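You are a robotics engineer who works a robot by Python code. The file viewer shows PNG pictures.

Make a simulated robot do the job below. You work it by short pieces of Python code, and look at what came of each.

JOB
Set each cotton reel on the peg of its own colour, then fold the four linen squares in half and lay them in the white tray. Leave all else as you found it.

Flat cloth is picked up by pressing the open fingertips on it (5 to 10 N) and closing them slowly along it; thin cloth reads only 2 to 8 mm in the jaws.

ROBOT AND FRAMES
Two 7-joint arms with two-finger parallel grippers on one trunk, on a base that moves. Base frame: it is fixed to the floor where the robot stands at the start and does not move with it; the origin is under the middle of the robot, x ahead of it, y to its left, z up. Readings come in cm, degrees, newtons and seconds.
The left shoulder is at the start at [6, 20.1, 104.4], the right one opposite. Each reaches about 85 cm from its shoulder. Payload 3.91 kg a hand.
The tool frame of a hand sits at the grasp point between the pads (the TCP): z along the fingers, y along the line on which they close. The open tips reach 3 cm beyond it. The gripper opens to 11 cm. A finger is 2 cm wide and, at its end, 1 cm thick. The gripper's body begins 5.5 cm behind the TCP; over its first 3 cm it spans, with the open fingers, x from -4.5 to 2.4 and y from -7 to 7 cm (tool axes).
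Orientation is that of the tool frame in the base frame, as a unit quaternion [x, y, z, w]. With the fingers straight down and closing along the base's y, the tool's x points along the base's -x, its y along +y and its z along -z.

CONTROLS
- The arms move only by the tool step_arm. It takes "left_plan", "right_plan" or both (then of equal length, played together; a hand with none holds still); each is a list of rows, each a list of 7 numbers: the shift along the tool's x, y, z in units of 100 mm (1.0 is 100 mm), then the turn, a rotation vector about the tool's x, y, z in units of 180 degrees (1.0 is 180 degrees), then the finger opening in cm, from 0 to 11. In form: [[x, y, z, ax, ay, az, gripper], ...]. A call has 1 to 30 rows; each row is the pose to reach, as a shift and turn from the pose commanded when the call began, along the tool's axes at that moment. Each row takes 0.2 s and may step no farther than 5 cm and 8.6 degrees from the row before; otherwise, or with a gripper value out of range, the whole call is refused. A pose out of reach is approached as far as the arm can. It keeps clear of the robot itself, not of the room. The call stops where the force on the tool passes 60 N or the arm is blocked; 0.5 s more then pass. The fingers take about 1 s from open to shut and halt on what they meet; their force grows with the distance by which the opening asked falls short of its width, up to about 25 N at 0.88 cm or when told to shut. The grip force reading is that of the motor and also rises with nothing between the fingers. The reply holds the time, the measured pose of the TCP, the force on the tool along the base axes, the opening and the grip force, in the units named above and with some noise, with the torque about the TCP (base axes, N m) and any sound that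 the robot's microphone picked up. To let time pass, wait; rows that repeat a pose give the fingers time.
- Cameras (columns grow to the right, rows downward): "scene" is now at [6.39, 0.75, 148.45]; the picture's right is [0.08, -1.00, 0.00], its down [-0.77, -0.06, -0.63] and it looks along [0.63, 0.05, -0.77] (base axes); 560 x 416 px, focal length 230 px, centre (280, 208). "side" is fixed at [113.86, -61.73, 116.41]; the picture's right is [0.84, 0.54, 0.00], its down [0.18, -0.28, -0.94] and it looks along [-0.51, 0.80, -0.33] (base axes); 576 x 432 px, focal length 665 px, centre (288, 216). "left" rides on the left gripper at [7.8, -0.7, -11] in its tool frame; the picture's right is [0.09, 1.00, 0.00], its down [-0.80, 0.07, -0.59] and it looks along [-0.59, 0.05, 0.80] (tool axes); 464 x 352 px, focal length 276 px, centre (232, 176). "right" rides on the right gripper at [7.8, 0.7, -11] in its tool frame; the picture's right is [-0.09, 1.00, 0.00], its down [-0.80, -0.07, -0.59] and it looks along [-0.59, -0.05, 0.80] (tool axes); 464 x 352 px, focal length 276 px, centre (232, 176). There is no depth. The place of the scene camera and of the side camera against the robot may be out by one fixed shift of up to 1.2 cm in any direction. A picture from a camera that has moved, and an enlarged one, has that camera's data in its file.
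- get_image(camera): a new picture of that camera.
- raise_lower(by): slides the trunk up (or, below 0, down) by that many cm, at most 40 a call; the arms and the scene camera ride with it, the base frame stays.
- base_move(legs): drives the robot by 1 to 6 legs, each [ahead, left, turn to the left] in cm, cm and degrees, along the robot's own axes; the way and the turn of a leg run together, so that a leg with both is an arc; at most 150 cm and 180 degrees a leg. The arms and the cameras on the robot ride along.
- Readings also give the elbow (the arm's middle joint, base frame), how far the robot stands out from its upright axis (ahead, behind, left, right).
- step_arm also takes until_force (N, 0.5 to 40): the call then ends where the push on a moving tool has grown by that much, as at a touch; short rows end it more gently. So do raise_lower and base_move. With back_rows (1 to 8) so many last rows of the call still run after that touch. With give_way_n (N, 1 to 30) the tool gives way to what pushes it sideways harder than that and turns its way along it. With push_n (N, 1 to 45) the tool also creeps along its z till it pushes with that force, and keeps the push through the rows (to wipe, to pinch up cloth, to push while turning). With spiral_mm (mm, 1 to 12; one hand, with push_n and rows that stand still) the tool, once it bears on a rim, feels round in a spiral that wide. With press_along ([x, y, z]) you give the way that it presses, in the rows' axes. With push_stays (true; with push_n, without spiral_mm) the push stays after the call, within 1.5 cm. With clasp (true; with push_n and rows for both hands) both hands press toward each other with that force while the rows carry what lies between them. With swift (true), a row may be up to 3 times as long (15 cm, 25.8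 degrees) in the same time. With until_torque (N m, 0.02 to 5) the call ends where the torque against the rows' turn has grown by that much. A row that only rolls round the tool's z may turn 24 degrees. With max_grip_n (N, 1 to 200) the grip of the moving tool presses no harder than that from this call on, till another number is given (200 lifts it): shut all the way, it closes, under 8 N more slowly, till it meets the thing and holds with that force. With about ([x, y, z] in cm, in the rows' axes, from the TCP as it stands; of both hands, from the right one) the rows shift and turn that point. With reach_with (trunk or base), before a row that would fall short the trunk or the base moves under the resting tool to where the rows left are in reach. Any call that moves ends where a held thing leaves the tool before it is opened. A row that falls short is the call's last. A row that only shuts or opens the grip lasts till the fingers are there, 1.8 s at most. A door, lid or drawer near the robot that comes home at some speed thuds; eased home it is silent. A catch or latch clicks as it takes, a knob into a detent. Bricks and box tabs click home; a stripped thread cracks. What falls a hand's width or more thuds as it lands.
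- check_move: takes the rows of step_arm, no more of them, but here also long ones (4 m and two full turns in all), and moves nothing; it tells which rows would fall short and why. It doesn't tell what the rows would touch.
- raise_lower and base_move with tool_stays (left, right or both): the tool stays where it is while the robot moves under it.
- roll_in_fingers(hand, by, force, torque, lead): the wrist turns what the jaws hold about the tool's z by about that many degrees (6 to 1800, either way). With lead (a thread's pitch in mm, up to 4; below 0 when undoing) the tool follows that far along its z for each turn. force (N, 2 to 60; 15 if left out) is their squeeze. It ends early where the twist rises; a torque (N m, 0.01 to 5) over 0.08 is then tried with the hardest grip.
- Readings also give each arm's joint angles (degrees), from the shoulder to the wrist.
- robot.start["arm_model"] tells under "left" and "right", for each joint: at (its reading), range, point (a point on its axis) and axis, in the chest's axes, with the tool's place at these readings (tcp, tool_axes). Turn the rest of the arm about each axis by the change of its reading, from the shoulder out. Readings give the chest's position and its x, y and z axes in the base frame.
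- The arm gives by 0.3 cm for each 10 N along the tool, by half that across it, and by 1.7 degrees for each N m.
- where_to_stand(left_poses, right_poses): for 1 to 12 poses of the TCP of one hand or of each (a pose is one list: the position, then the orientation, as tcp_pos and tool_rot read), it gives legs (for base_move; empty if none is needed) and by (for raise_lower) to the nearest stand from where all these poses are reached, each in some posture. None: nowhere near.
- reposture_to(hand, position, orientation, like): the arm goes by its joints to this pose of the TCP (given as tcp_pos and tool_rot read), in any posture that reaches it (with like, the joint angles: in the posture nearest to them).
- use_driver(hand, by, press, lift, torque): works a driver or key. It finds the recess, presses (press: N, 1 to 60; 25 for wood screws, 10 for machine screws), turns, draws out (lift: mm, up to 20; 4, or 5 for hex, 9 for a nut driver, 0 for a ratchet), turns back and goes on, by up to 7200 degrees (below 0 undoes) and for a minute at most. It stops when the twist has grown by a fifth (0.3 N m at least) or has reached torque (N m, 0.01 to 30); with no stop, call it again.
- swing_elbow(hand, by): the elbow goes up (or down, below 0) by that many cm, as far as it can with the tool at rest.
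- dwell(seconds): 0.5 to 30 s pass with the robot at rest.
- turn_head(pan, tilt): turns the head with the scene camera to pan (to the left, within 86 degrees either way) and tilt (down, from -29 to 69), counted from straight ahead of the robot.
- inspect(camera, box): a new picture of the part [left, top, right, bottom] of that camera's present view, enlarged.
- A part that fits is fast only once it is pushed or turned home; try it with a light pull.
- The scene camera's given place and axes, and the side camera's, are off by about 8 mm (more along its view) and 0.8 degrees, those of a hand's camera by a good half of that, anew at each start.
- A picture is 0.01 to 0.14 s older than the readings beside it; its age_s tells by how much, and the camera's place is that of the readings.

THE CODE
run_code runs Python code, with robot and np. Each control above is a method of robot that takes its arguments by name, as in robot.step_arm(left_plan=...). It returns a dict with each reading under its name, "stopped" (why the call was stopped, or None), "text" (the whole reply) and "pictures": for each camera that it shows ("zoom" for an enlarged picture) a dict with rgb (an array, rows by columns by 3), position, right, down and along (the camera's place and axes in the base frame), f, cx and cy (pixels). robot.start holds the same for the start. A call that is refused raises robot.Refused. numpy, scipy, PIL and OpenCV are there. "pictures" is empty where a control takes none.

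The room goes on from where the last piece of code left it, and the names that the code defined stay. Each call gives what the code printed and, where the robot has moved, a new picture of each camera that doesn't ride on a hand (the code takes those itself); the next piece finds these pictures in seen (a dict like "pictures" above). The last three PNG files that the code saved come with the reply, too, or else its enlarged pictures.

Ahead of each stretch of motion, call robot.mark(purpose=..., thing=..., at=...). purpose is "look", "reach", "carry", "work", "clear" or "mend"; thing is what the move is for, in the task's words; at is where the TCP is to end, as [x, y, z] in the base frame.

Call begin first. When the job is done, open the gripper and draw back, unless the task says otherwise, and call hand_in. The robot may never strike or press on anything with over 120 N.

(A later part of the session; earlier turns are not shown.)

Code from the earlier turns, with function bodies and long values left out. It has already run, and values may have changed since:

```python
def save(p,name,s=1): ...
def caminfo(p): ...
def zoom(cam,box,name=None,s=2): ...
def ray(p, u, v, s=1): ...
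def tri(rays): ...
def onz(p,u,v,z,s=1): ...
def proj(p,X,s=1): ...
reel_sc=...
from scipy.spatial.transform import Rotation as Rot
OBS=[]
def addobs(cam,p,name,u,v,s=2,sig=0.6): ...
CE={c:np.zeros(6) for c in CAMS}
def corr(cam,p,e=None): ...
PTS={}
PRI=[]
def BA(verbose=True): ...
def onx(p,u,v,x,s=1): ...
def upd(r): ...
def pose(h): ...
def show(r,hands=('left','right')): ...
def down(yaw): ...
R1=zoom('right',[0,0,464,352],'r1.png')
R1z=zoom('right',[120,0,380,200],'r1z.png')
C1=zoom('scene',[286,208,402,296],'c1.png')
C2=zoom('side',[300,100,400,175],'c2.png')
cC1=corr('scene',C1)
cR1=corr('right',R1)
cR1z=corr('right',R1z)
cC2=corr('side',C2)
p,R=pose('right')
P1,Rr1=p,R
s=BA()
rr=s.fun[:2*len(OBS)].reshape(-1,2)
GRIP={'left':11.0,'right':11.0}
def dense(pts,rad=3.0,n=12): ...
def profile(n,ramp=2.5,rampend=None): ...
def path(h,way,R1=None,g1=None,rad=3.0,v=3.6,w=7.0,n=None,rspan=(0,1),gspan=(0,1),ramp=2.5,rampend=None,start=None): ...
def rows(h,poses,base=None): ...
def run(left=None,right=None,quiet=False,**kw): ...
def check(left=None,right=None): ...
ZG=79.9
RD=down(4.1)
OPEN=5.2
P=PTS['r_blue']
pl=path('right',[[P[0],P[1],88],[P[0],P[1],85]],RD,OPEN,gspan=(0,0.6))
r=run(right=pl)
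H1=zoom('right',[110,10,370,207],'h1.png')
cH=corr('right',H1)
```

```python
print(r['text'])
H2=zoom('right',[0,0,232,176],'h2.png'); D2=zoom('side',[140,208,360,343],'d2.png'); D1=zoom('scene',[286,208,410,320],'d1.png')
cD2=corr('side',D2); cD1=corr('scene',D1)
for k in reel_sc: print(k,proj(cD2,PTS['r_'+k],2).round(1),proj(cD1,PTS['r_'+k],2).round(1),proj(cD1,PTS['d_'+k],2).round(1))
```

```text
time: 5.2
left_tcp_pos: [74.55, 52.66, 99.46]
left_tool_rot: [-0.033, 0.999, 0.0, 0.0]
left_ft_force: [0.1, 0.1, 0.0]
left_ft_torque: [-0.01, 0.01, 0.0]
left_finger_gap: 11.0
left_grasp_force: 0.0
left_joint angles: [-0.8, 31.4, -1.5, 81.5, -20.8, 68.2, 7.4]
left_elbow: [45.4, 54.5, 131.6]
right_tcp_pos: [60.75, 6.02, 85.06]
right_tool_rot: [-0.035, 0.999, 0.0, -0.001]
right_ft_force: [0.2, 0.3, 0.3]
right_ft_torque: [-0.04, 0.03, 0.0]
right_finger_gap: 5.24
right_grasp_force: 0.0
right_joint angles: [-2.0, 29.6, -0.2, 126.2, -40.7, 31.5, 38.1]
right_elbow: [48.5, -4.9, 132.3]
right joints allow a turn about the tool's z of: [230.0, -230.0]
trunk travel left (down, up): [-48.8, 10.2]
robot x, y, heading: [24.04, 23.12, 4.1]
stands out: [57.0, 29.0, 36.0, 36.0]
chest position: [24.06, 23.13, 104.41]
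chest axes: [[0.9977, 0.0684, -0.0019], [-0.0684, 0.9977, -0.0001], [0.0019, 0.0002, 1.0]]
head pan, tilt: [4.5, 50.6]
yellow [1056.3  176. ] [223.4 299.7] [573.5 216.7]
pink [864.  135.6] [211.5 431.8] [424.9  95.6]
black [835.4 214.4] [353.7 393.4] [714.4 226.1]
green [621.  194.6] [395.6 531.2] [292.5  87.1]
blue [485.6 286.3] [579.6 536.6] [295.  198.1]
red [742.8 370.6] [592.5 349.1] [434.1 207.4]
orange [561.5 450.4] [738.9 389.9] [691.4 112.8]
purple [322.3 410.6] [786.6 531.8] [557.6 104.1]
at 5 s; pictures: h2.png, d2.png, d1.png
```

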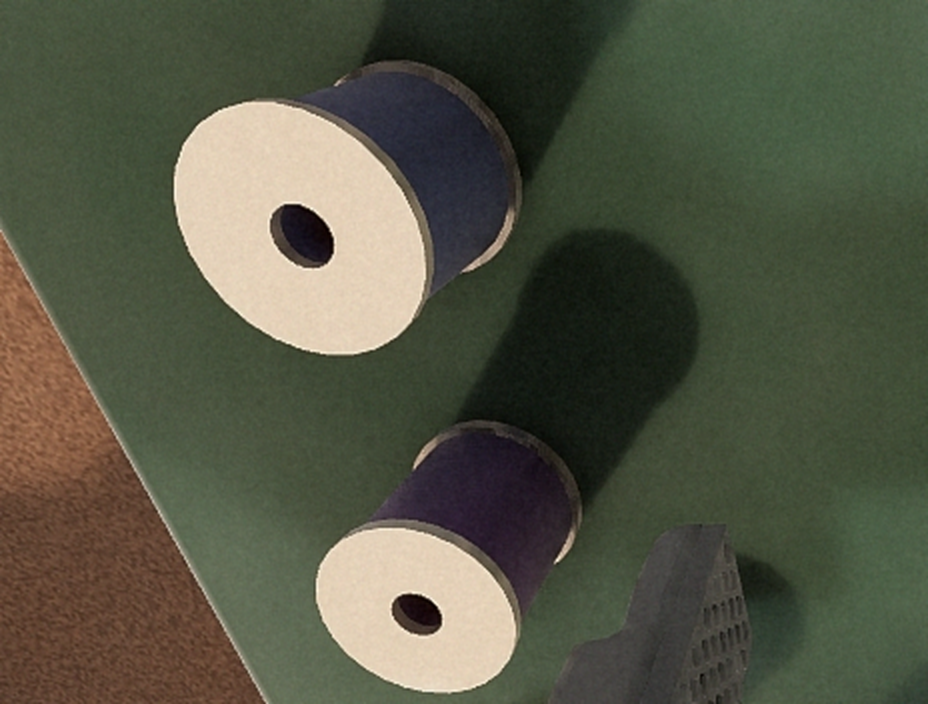

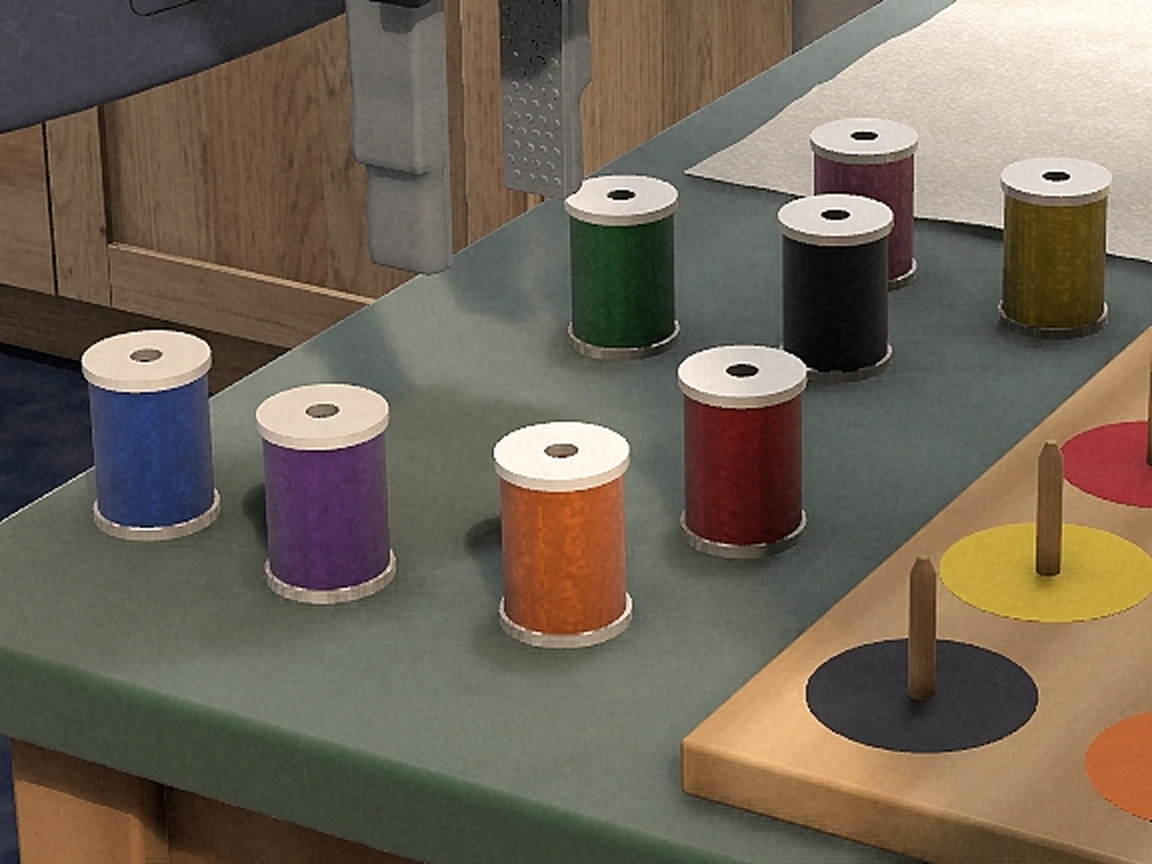

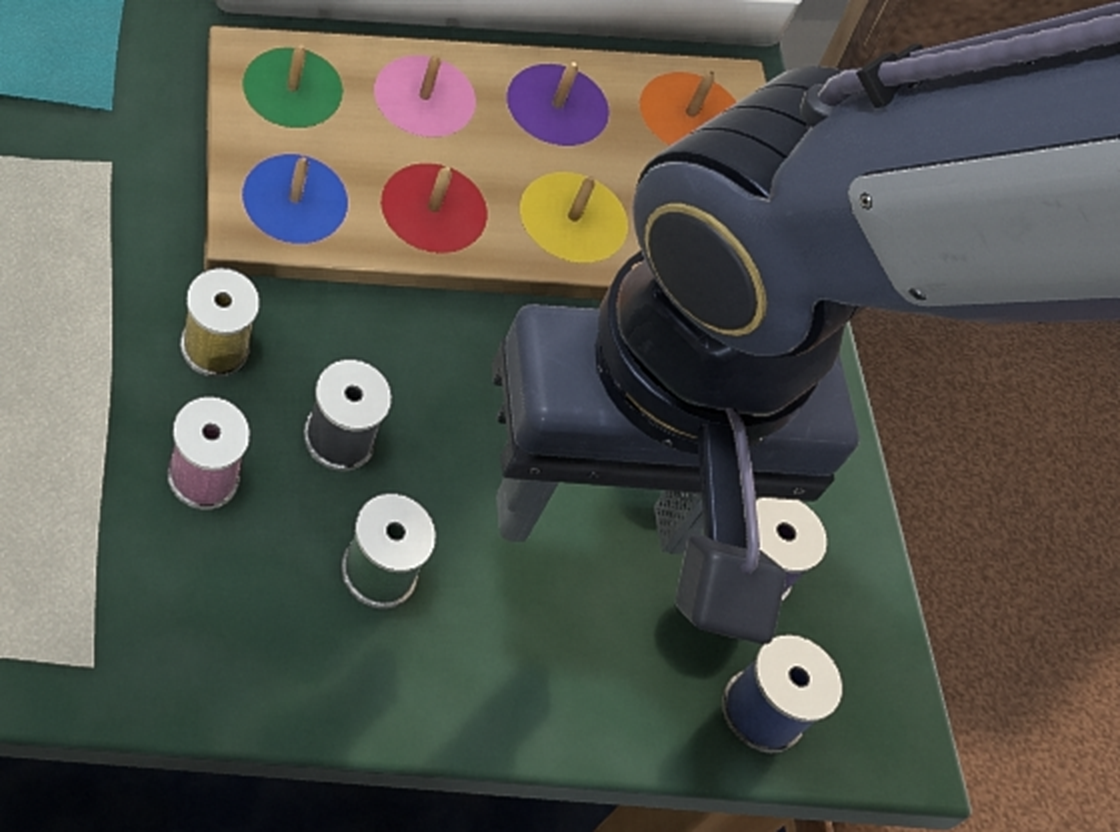

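```python
OBS[:]=[(o[0],o[1],'r_blueold' if o[2]=='r_blue' else o[2],*o[3:]) for o in OBS]; PTS['r_blueold']=PTS.pop('r_blue')
addobs('right',H2,'r_blue',302.5,235.5,sig=1.2); addobs('side',D2,'r_blue',146,355.5); addobs('scene',D1,'r_blue',799,676.5)
addobs('right',H2,'r_purple',416.5,613.5,sig=1.2); addobs('right',H1,'r_green',875,372.5,sig=1.2); addobs('right',H1,'r_black',899.5,643,sig=1.2)
s=BA(False); print(s.cost,PTS['r_blue'].round(2),CE['right'].round(2))
import cv2
def find_hole(p,X,rad=0.42,search=1.0):
    # dark hole on white flange near the predicted place; returns pixel
    uv=proj(p,X); d=(np.array(X)-p['position'])@np.array(p['along']); pr=p['f']/d
    g=np.asarray(p['rgb']).astype(float).mean(2)
    yy,xx=np.mgrid[:g.shape[0],:g.shape[1]]
    near=(xx+.5-uv[0])**2+(yy+.5-uv[1])**2<(pr*1.3)**2
    if near.sum()<20: return None
    white=np.percentile(g[near],75)
    m=(g<white*0.78).astype(np.uint8)
    n,lab,stt,cen=cv2.connectedComponentsWithStats(m,connectivity=4)
    best=None
    for i in range(1,n):
        a=stt[i,4]/(np.pi*(rad*pr)**2); dist=np.linalg.norm(cen[i]+.5-uv)/pr
        if 0.2<a<1.5 and dist<search and (best is None or dist<best[0]): best=(dist,cen[i]+.5,a)
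    return None if best is None else best[1]
def look_reel(k,name='h.png'):
    p=zoom('right',[130,50,340,209],name); c=corr('right',p); uv=find_hole(c,PTS['r_'+k])
    if uv is None: print('NOT FOUND',k); return None
    X=onz(c,*uv,PTS['r_'+k][2]); print(k,'seen at',X.round(2),'off',(X-PTS['r_'+k]).round(2)); return X
P=PTS['r_blue']
pl=path('right',[[P[0],P[1],84.6]],RD,OPEN)
check(right=pl+[(np.array([P[0],P[1],ZG]),RD,OPEN)])
robot.mark(purpose='reach',thing='blue cotton reel',at=[float(P[0]),float(P[1]),ZG])
r=run(right=pl); X=look_reel('blue')
```

```text
28.32956723858145 [56.46 -2.28 80.34] [ 0.03 -0.03  0.01 -0.09 -0.04  0.08]
every row is in reach
t 6.5 stopped None base [24.04, 23.12, 4.1] chest z 104.41
  right [56.48, -2.33, 84.53] x [-0.998 -0.07   0.002] z [-0.002  0.002 -1.   ] F [-0.2, 0.1, 0.3] gap 5.24 gf 0.1 q [11.3, 21.5, -4.6, 133.5, -43.4, 26.0, 23.9]
  > right joints allow a turn about the tool's z of: [250.0, -220.0]
blue seen at [56.45 -2.32 80.34] off [-0.01 -0.04  0.  ]
at 6 s; pictures: scene, side, h.png
```

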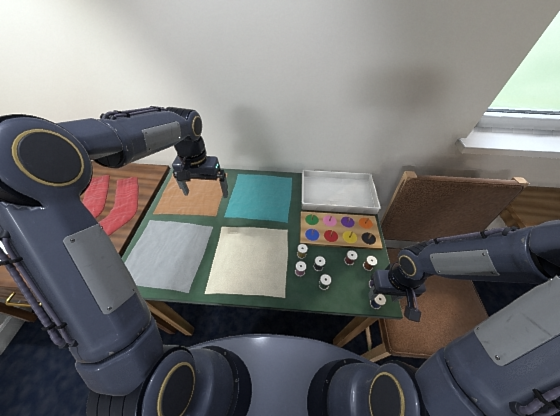

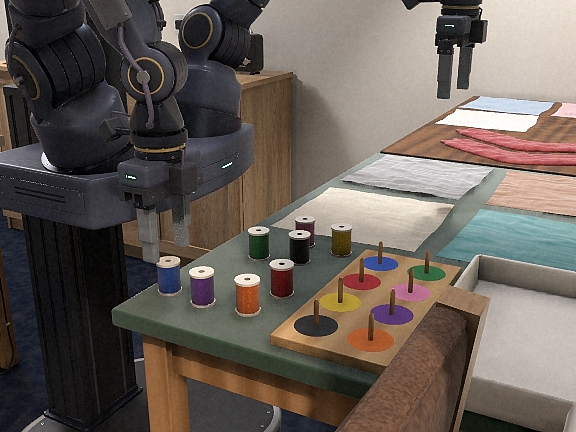

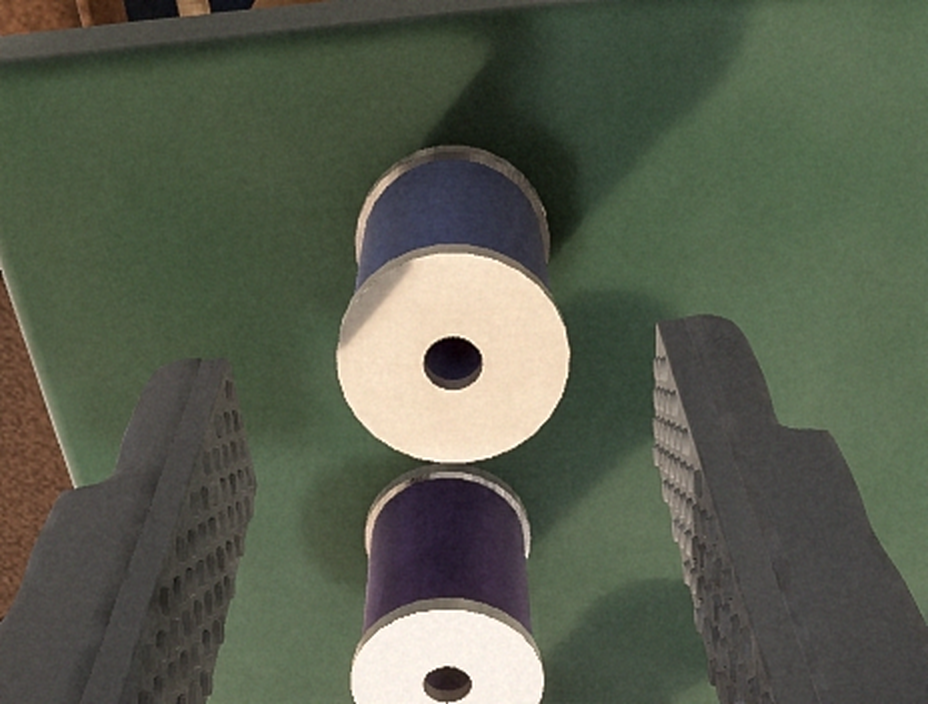

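```python
ZG=79.8
pl=path('right',[[X[0],X[1],ZG]],RD,OPEN,v=2.2,ramp=1.5)
pl+=[(pl[-1][0],RD,0.0)]
r=run(right=pl,max_grip_n=12)
G1=zoom('right',[110,90,360,280],'g1.png'); G2=zoom('side',[120,230,220,305],'g2.png')
```

```text
t 9.9 stopped None base [24.04, 23.12, 4.1] chest z 104.43
  right [56.51, -2.38, 79.87] x [-0.997 -0.076 -0.002] z [ 0.002  0.002 -1.   ] F [-0.7, 0.3, 2.3] gap 3.11 gf 12.3 q [8.2, 32.0, -12.3, 132.9, -54.3, 15.2, 33.9]
  > right joints allow a turn about the tool's z of: [260.0, -220.0]
at 10 s; pictures: scene, side, g1.png, g2.png
```

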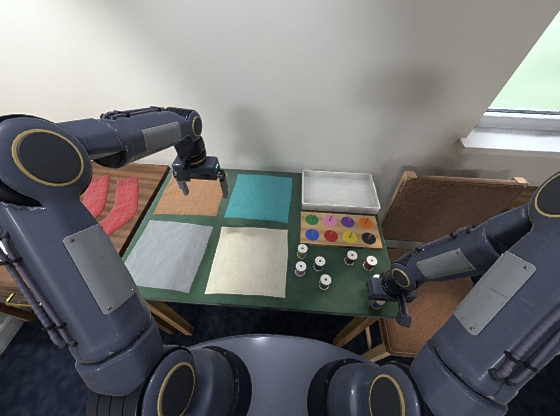

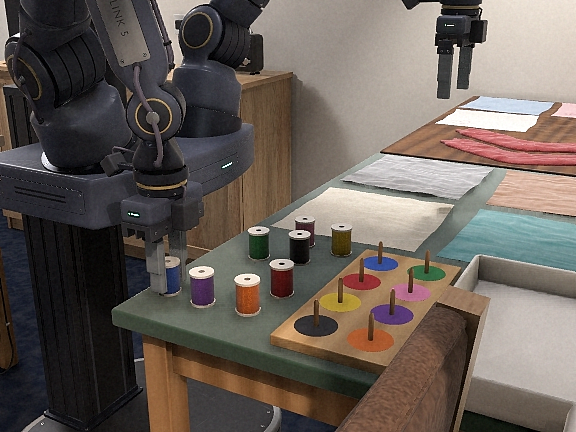

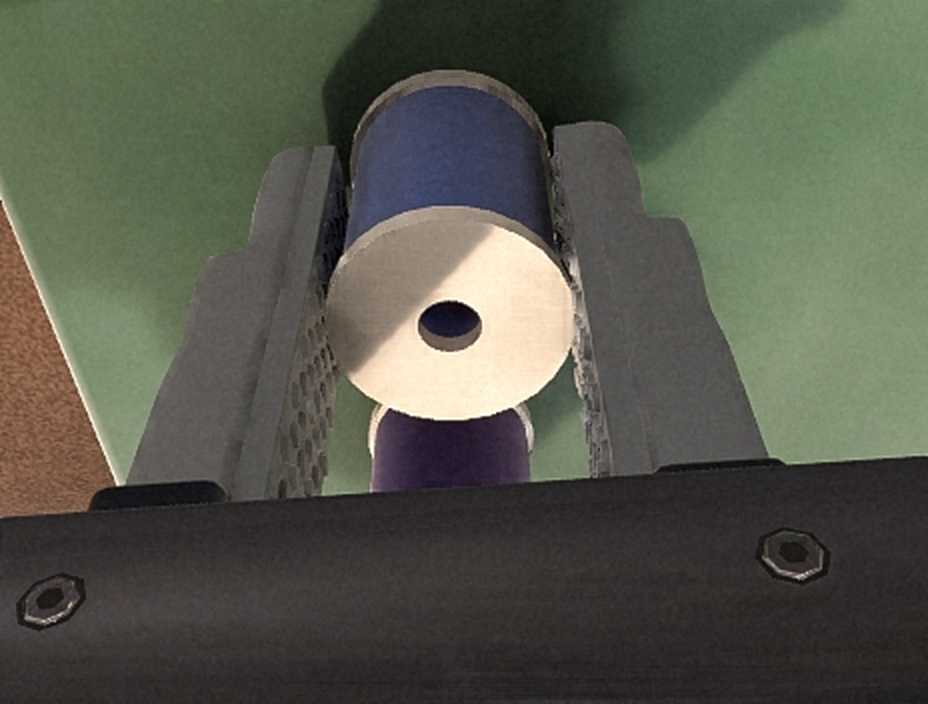

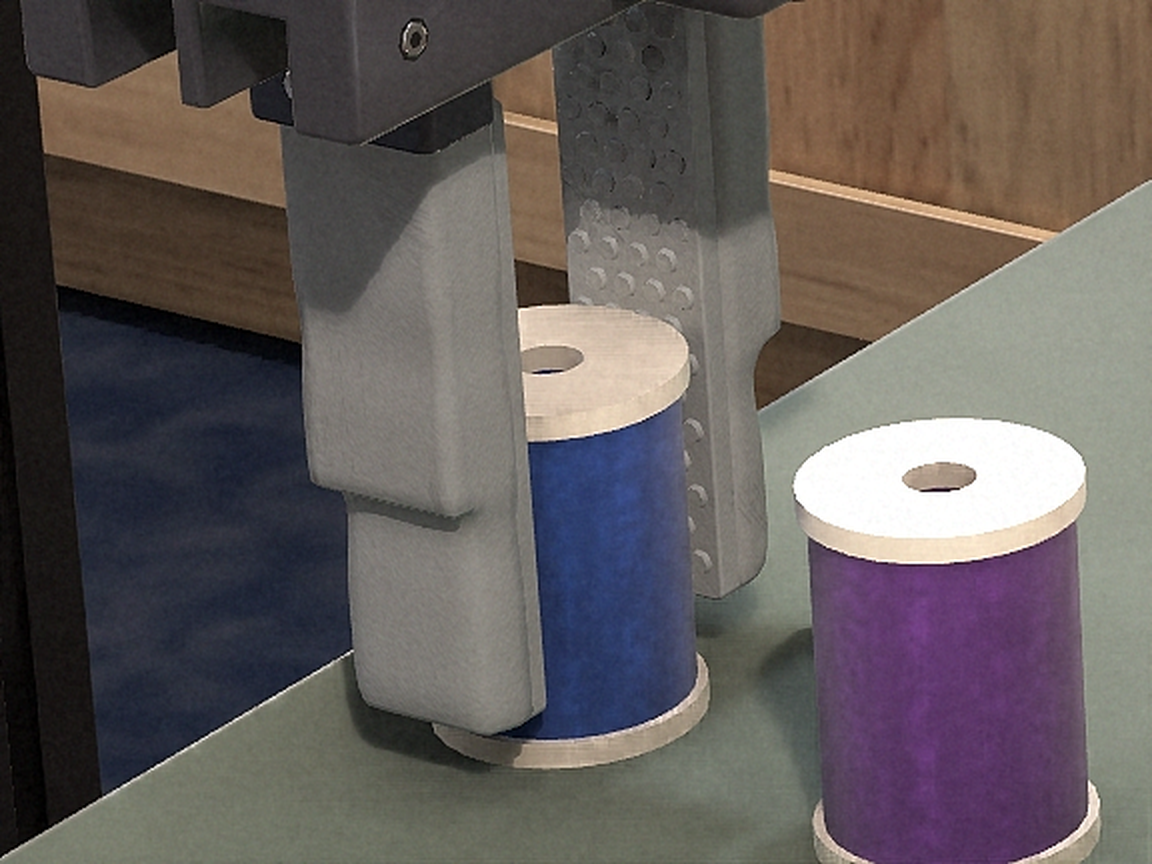

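```python
def carry(k):
    p0,_=pose('right'); Q=PTS['p_'+k]
    pl=path('right',[[p0[0],p0[1],87.8],[Q[0],Q[1],87.8],[Q[0],Q[1],85.4]],RD,0.0,rad=[3.0,2.4],v=3.4)
    robot.mark(purpose='carry',thing=k+' cotton reel',at=[float(Q[0]),float(Q[1]),81.2])
    return run(right=pl)
r=carry('blue')
def sidebox(X,w=100):
    c=corr('side',robot.start['pictures']['side']); u,v=proj(c,X); return [int(u-w/2),int(v-w*.375),int(u+w/2),int(v+w*.375)]
G1=zoom('right',[150,50,320,230],'g1.png'); G2=zoom('side',sidebox(PTS['p_blue']+[0,0,1]),'g2.png')
```

```text
t 13.2 stopped None base [24.04, 23.12, 4.1] chest z 104.39
  right [77.53, 18.33, 85.4] x [-0.997 -0.074 -0.002] z [ 0.002  0.002 -1.   ] F [0.2, 0.2, 0.0] gap 3.11 gf 12.5 q [-8.7, 53.3, 7.8, 83.9, -32.9, 52.7, 35.8]
  > right joints allow a turn about the tool's z of: [190.0, -220.0]
at 13 s; pictures: scene, side, g1.png, g2.png
```

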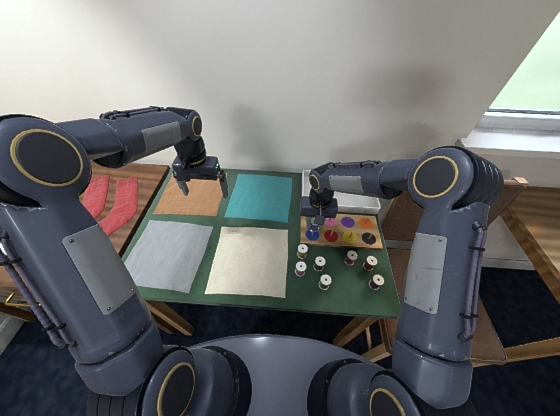

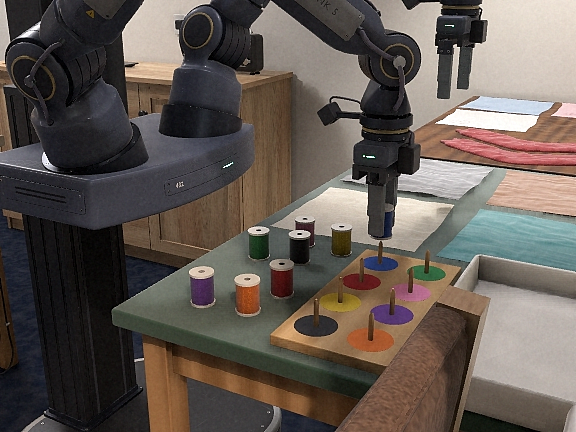

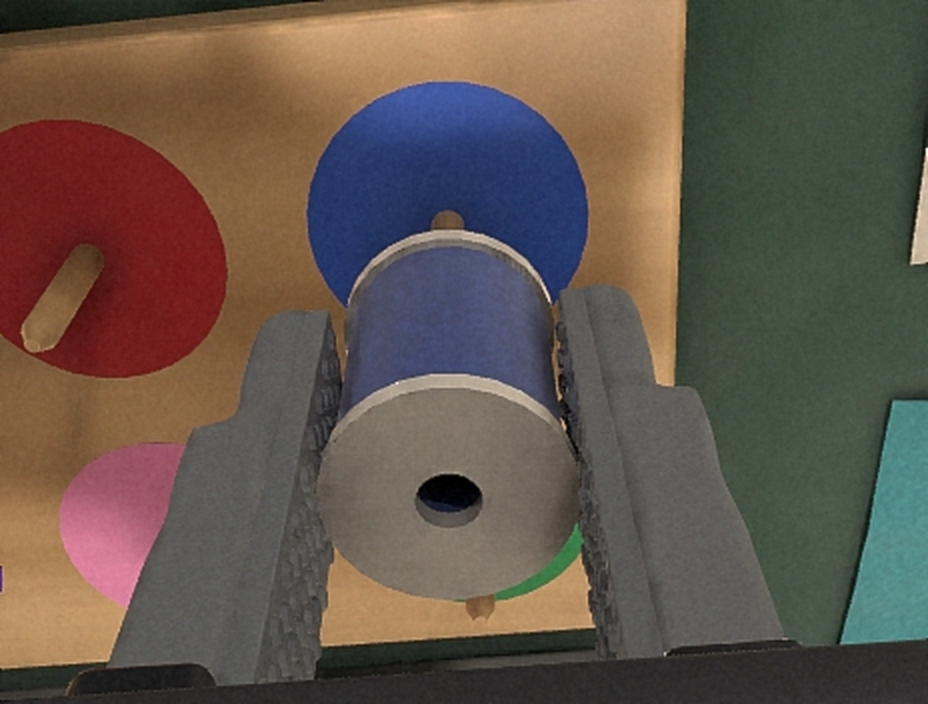

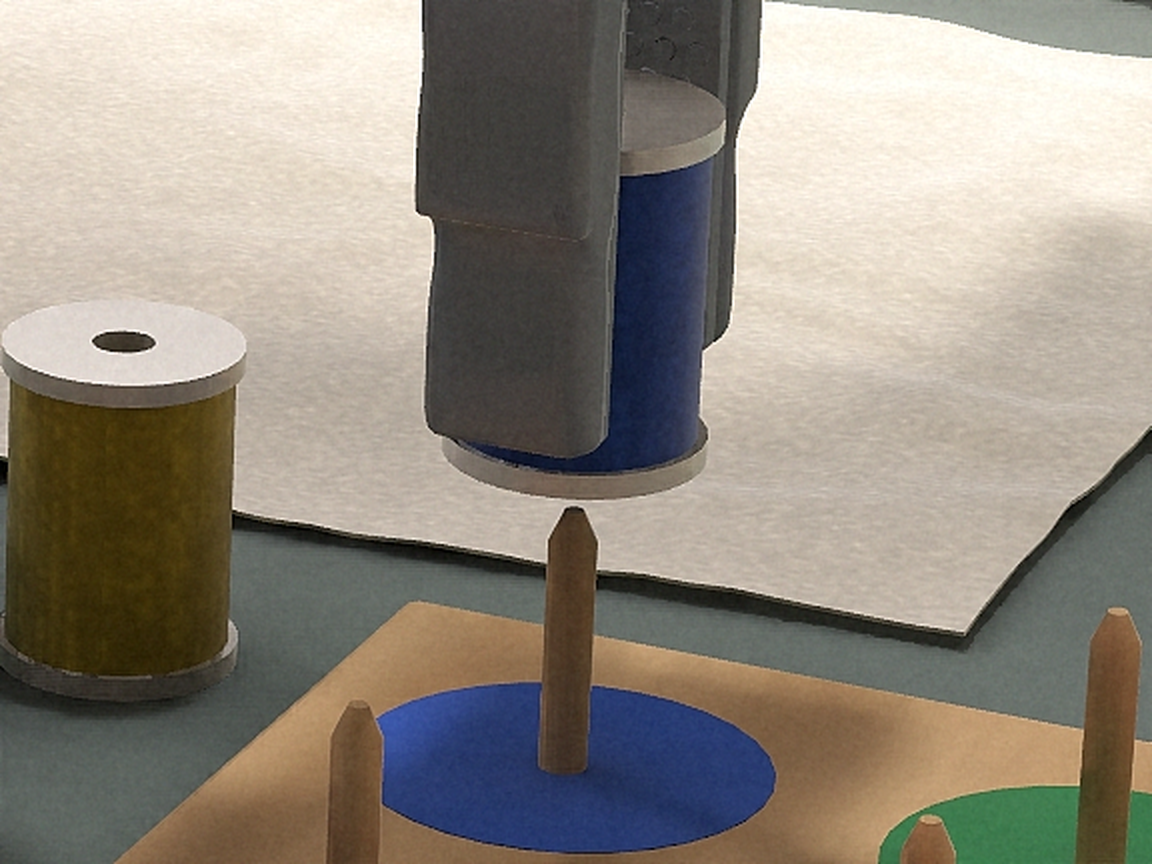

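```python
def lower(k,dx=0,dy=0):
    Q=PTS['p_'+k]+[dx,dy,0]; p0,_=pose('right')
    pl=[(np.array([Q[0],Q[1],z]),RD,0.0) for z in np.r_[np.linspace(p0[2]-0.4,81.45,8),81.25,81.1]]
    return run(right=pl,until_force=4)
r=lower('blue')
G2=zoom('side',sidebox(PTS['p_blue']+[0,0,0]),'g2.png')
```

```text
t 16.0 stopped stopped in row 10 (right hand): the force on the tool changed by as much as was asked; the commanded pose now lies on the row's line, as far along as the tool got base [24.04, 23.12, 4.1] chest z 104.39
  right [77.59, 18.29, 81.27] x [-0.998 -0.064 -0.002] z [ 0.002 -0.006 -1.   ] F [0.0, 0.2, -0.1] gap 3.11 gf 12.8 q [-8.6, 58.0, 5.7, 83.6, -34.3, 48.2, 37.3]
  > right joints allow a turn about the tool's z of: [190.0, -230.0]
  > stopped in row 10 (right hand): the force on the tool changed by as much as was asked; the commanded pose now lies on the row's line, as far along as the tool got
at 16 s; pictures: scene, side, g2.png
```

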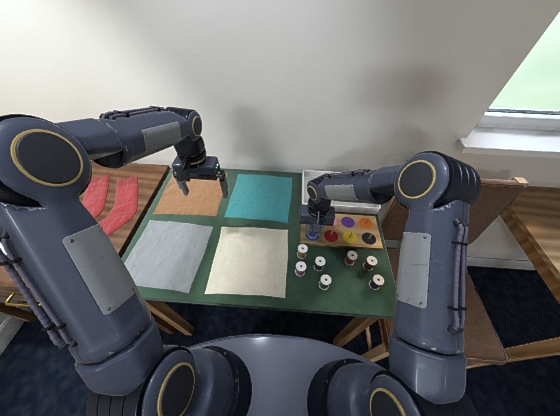

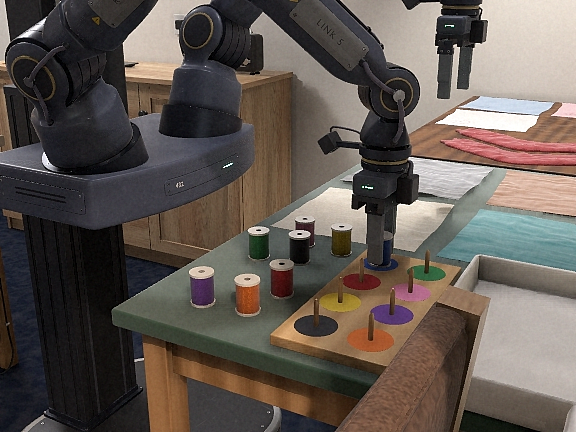

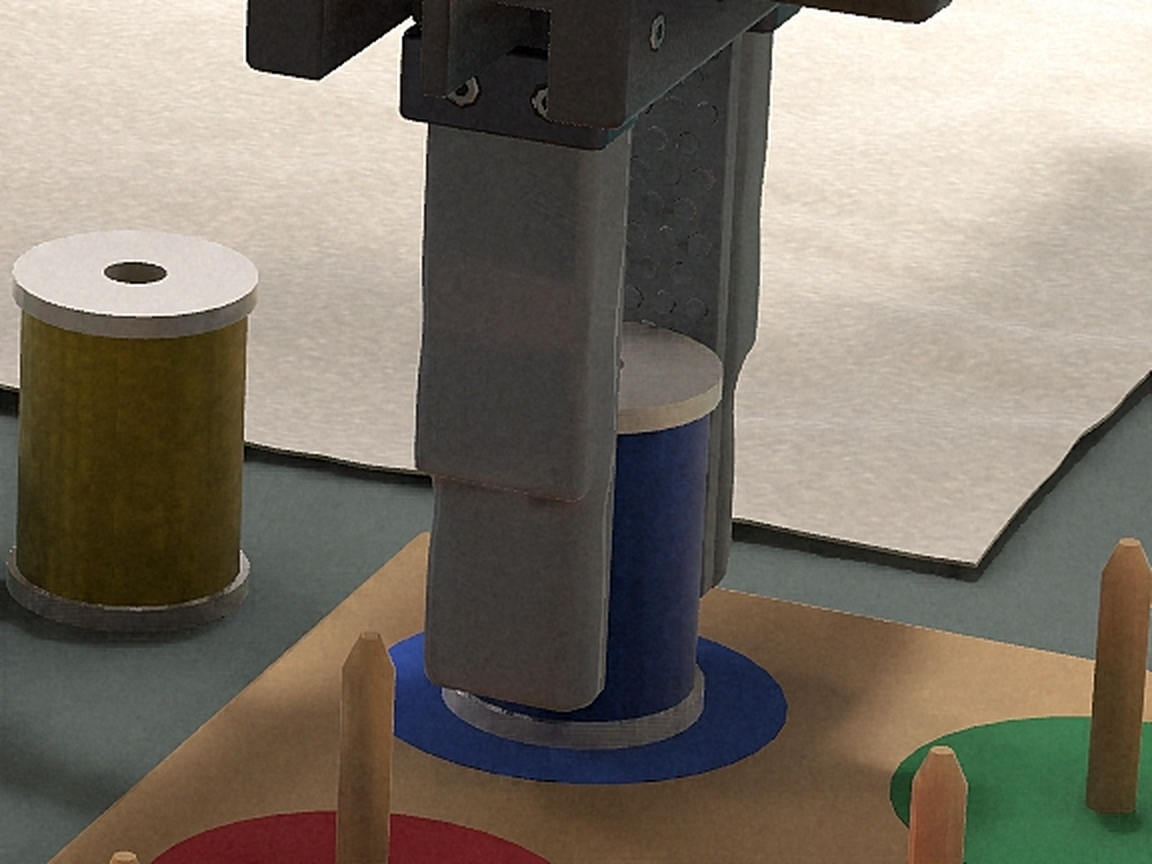

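```python
def release(k):
    p0,R0=pose('right'); robot.mark(purpose='clear',thing=k+' cotton reel',at=[float(x) for x in p0])
    return run(right=[(p0,R0,OPEN)],quiet=True)
def reach(k):
    p0,_=pose('right'); P=PTS['r_'+k]
    pl=path('right',[[p0[0],p0[1],87.3],[P[0],P[1],87.0],[P[0],P[1],84.5]],RD,OPEN,rad=[2.6,2.4],v=3.6)
    robot.mark(purpose='reach',thing=k+' cotton reel',at=[float(P[0]),float(P[1]),ZG])
    return run(right=pl)
def grab(X):
    pl=path('right',[[X[0],X[1],ZG]],RD,OPEN,v=2.2,ramp=1.5); pl+=[(pl[-1][0],RD,0.0)]
    return run(right=pl,max_grip_n=12)
def verify(ks):
    p=zoom('side',[170,200,370,350]); c=corr('side',p)
    for k in ks:
        uv=find_hole(c,PTS['r_'+k],rad=0.28); print(k,None if uv is None else (uv-proj(c,PTS['r_'+k])).round(1),end='; ')
    print()
verify(['green','red','pink','yellow','purple','black','orange'])
r=release('blue'); print(r['right_finger_gap'])
r=reach('green'); X=look_reel('green')
```

```text
green [0.2 0.2]; red [0. 0.]; pink [0.3 0.1]; yellow [0.2 0.2]; purple [0.1 0.1]; black [0.1 0.2]; orange [0.2 0.2]; 
5.21
t 19.1 stopped None base [24.04, 23.12, 4.1] chest z 104.36
  right [59.93, 13.32, 84.43] x [-0.997 -0.074 -0.002] z [ 0.002  0.    -1.   ] F [0.2, 0.2, 0.2] gap 5.21 gf 0.1 q [-13.8, 35.9, 1.0, 124.9, -41.5, 31.0, 52.4]
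  > right joints allow a turn about the tool's z of: [220.0, -250.0]
green seen at [59.96 13.47 80.34] off [-0.02 -0.01  0.  ]
at 19 s; pictures: scene, side, h.png
```

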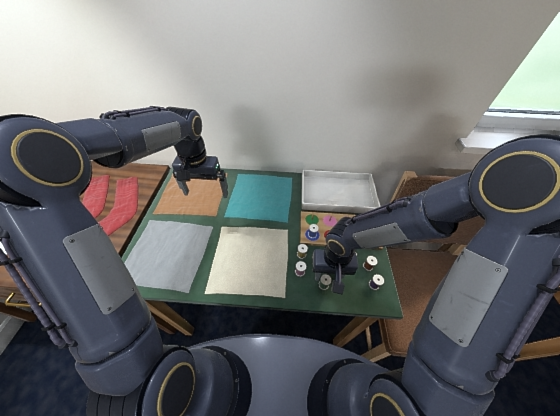

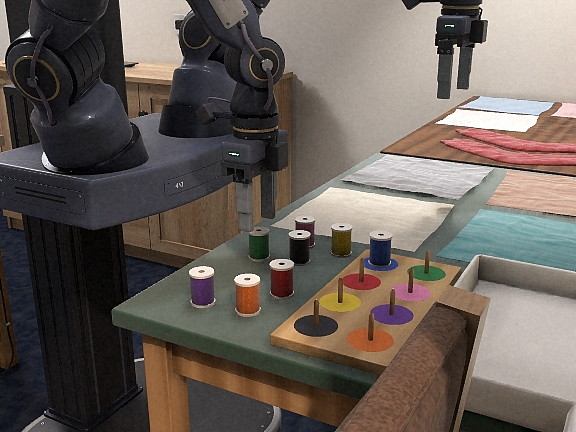

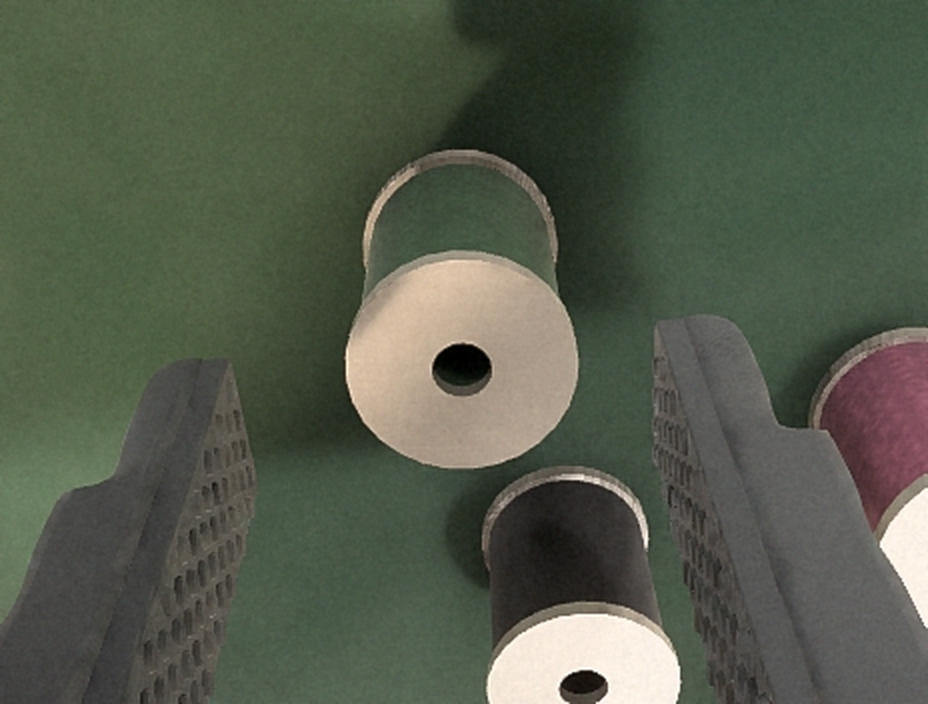

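```python
def held(k):
    # where the held reel's top hole is, in the tool frame, and pictures over the peg
    p=zoom('right',[150,50,320,230],'g1.png'); c=corr('right',p); p0,R0=pose('right')
    T=p0+R0.apply([0,0,-0.5]); uv=find_hole(c,T)
    if uv is not None: print('hole in tool',R0.inv().apply(onz(c,*uv,T[2])-p0).round(2))
    print('tcp-peg',(p0-PTS['p_'+k]).round(2))
    zoom('side',sidebox(PTS['p_'+k]+[0,0,1]),'g2.png')
r=grab(X)
if 2.8<r['right_finger_gap']<3.4:
    r=carry('green'); held('green')
```

```text
t 22.6 stopped None base [24.04, 23.12, 4.1] chest z 104.36
  right [60.0, 13.52, 79.83] x [-0.997 -0.074 -0.   ] z [ 0.  0. -1.] F [0.2, -0.9, 1.8] gap 3.09 gf 12.1 q [-16.3, 44.7, -4.9, 124.1, -46.7, 22.5, 57.4]
  > right joints allow a turn about the tool's z of: [220.0, -250.0]
t 25.5 stopped None base [24.04, 23.12, 4.1] chest z 104.41
  right [84.31, 18.79, 85.36] x [-0.997 -0.076 -0.   ] z [ 0.  0. -1.] F [0.1, 0.2, -0.2] gap 3.09 gf 12.2 q [-8.0, 62.1, 7.9, 64.4, -30.6, 61.8, 28.3]
  > right joints allow a turn about the tool's z of: [180.0, -210.0]
hole in tool [ 0.09 -0.05 -0.5 ]
tcp-peg [-0.02 -0.01  4.64]
at 26 s; pictures: scene, side, g1.png, g2.png
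```

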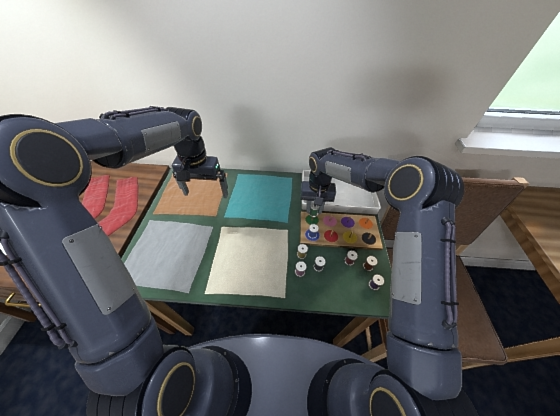

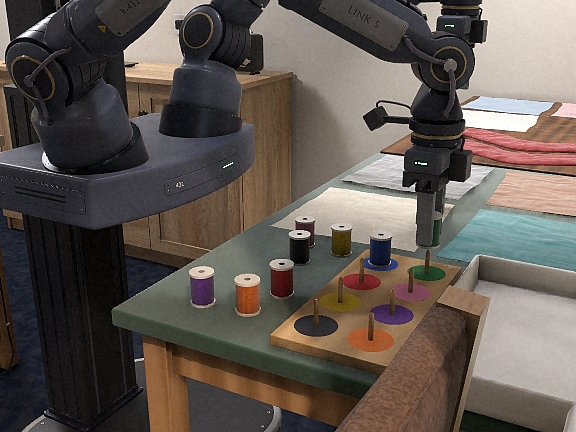

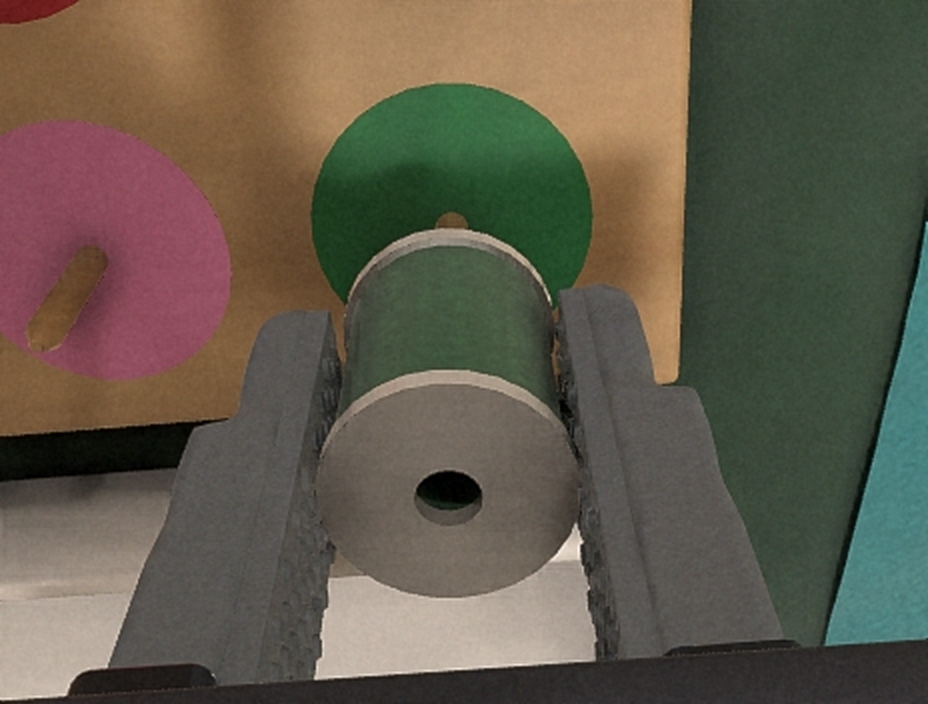

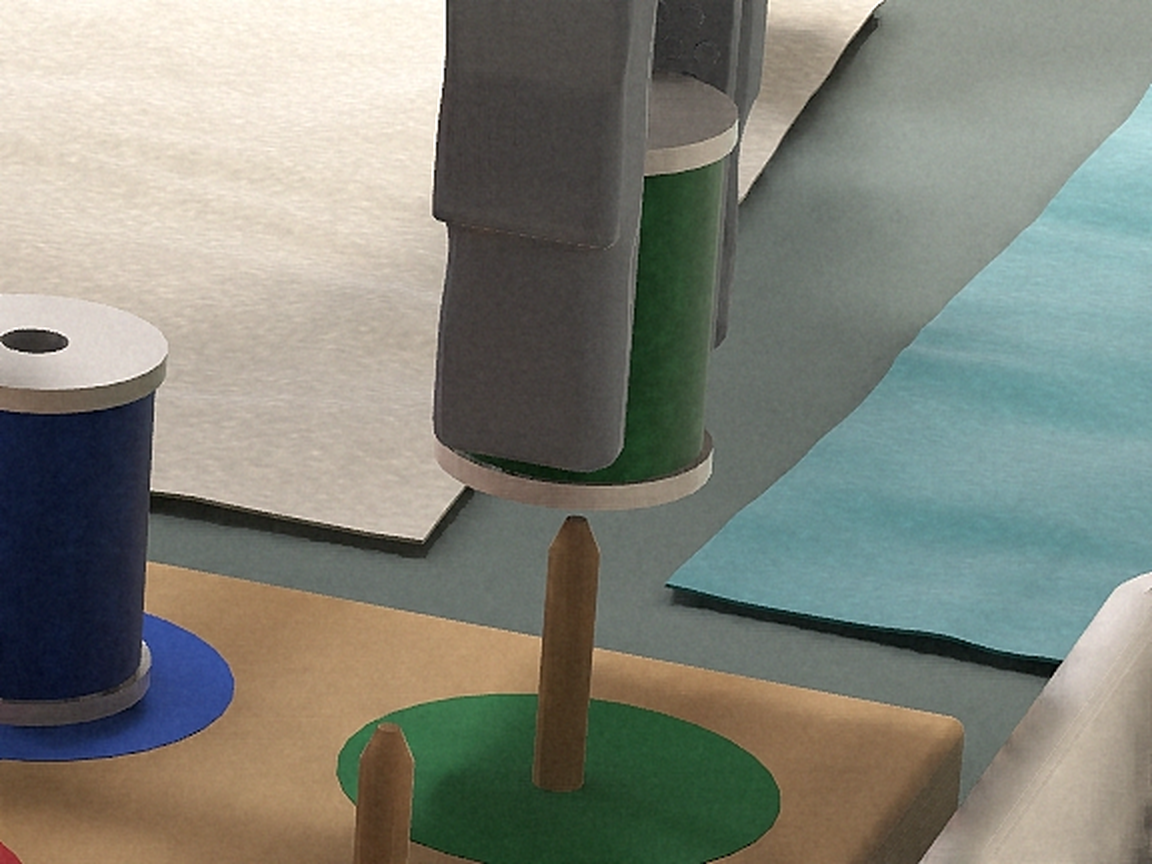

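```python
def seat_and_next(k,nk,dx=0.04,dy=0.03):
    r=lower(k,dx,dy)
    if r['right_tcp_pos'][2]>81.5: print('NOT SEATED'); return False
    if nk: verify([nk])
    release(k)
    if nk is None: return True
    reach(nk); X=look_reel(nk)
    if X is None or np.linalg.norm(X-PTS['r_'+nk])>0.5: print('MOVED'); return False
    r=grab(X)
    if not 2.8<r['right_finger_gap']<3.4: print('BAD GRIP'); return False
    carry(nk); held(nk); return True
seat_and_next('green','red')
```

```text
t 28.3 stopped stopped in row 10 (right hand): the force on the tool changed by as much as was asked; the commanded pose now lies on the row's line, as far along as the tool got base [24.04, 23.12, 4.1] chest z 104.41
  right [84.36, 18.85, 81.22] x [-0.998 -0.064  0.002] z [-0.002 -0.002 -1.   ] F [0.4, -0.1, 0.1] gap 3.09 gf 12.7 q [-7.2, 66.3, 6.7, 64.0, -31.1, 57.7, 29.0]
  > right joints allow a turn about the tool's z of: [180.0, -210.0]
  > stopped in row 10 (right hand): the force on the tool changed by as much as was asked; the commanded pose now lies on the row's line, as far along as the tool got
red [0. 0.]; 
t 31.1 stopped None base [24.04, 23.12, 4.1] chest z 104.41
  right [69.67, 5.05, 84.4] x [-0.997 -0.074 -0.   ] z [ 0.  0. -1.] F [0.4, 0.2, 0.2] gap 5.19 gf 0.1 q [2.5, 37.8, 1.7, 108.0, -34.9, 39.0, 26.8]
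  > right joints allow a turn about the tool's z of: [220.0, -220.0]
NOT FOUND red
MOVED
at 31 s; pictures: scene, side, h.png
```

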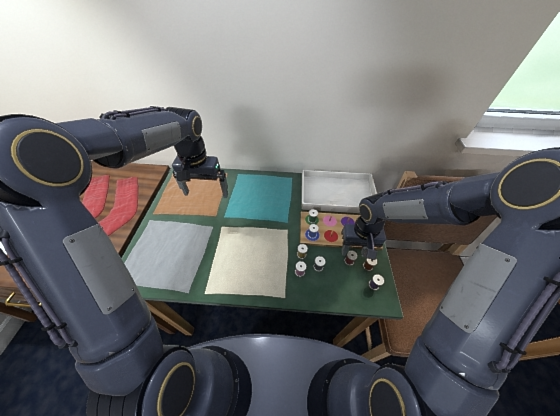

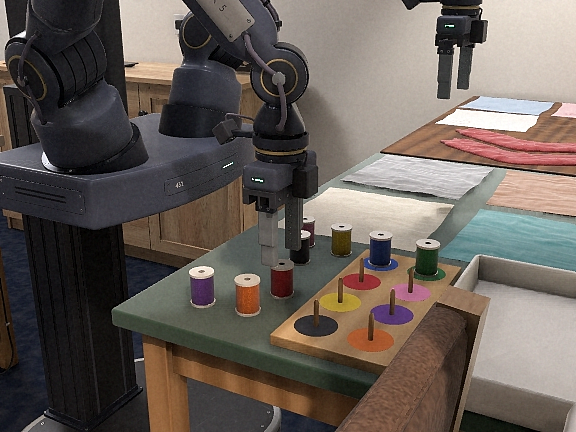

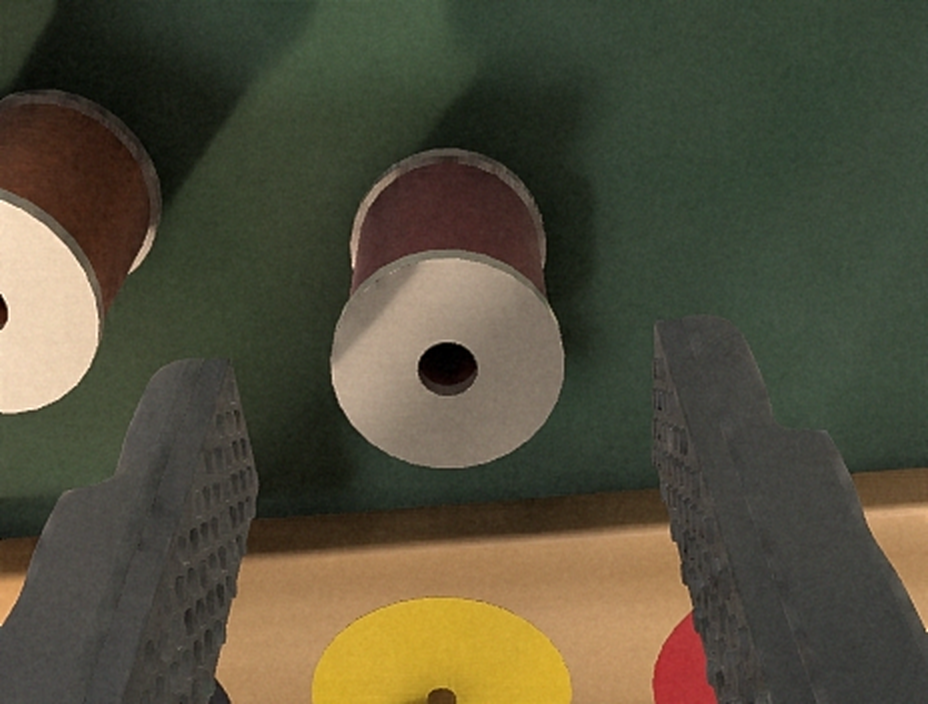

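```python
def find_hole(p,X,rad=0.42,search=1.0):
    uv=proj(p,X); d=(np.array(X)-p['position'])@np.array(p['along']); pr=p['f']/d
    g=np.asarray(p['rgb']).astype(float).mean(2)
    yy,xx=np.mgrid[:g.shape[0],:g.shape[1]]
    near=(xx+.5-uv[0])**2+(yy+.5-uv[1])**2<(pr*1.3)**2
    if near.sum()<20: return None
    white=np.percentile(g[near],70)
    for th in (0.78,0.7,0.62,0.54,0.45):
        n,lab,stt,cen=cv2.connectedComponentsWithStats((g<white*th).astype(np.uint8),connectivity=4)
        best=None
        for i in range(1,n):
            a=stt[i,4]/(np.pi*(rad*pr)**2); dist=np.linalg.norm(cen[i]+.5-uv)/pr
            if 0.2<a<1.3 and dist<search and (best is None or dist<best[0]): best=(dist,cen[i]+.5,a)
        if best is not None: return best[1]
    return None
X=look_reel('red')
if X is not None and np.linalg.norm(X-PTS['r_red'])<0.3:
    r=grab(X)
    if 2.8<r['right_finger_gap']<3.4: carry('red'); held('red')
```

```text
red seen at [69.68  5.   80.34] off [-0.   -0.03  0.  ]
t 34.4 stopped None base [24.04, 23.12, 4.1] chest z 104.39
  right [69.71, 4.98, 79.85] x [-0.997 -0.074 -0.002] z [ 0.002  0.    -1.   ] F [0.4, 0.2, 0.0] gap 3.04 gf 12.2 q [3.5, 44.3, 0.0, 107.6, -39.2, 32.8, 30.2]
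  > right joints allow a turn about the tool's z of: [230.0, -220.0]
t 36.3 stopped None base [24.03, 23.12, 4.1] chest z 104.39
  right [78.14, 11.52, 85.42] x [-0.998 -0.066 -0.002] z [ 0.002  0.    -1.   ] F [0.6, 0.3, 0.1] gap 3.03 gf 12.4 q [-2.8, 49.1, 5.1, 86.6, -31.3, 50.9, 27.8]
  > right joints allow a turn about the tool's z of: [200.0, -220.0]
hole in tool [ 0.01 -0.05 -0.5 ]
tcp-peg [0.08 0.02 4.71]
at 36 s; pictures: scene, side, h.png, g1.png, g2.png
```

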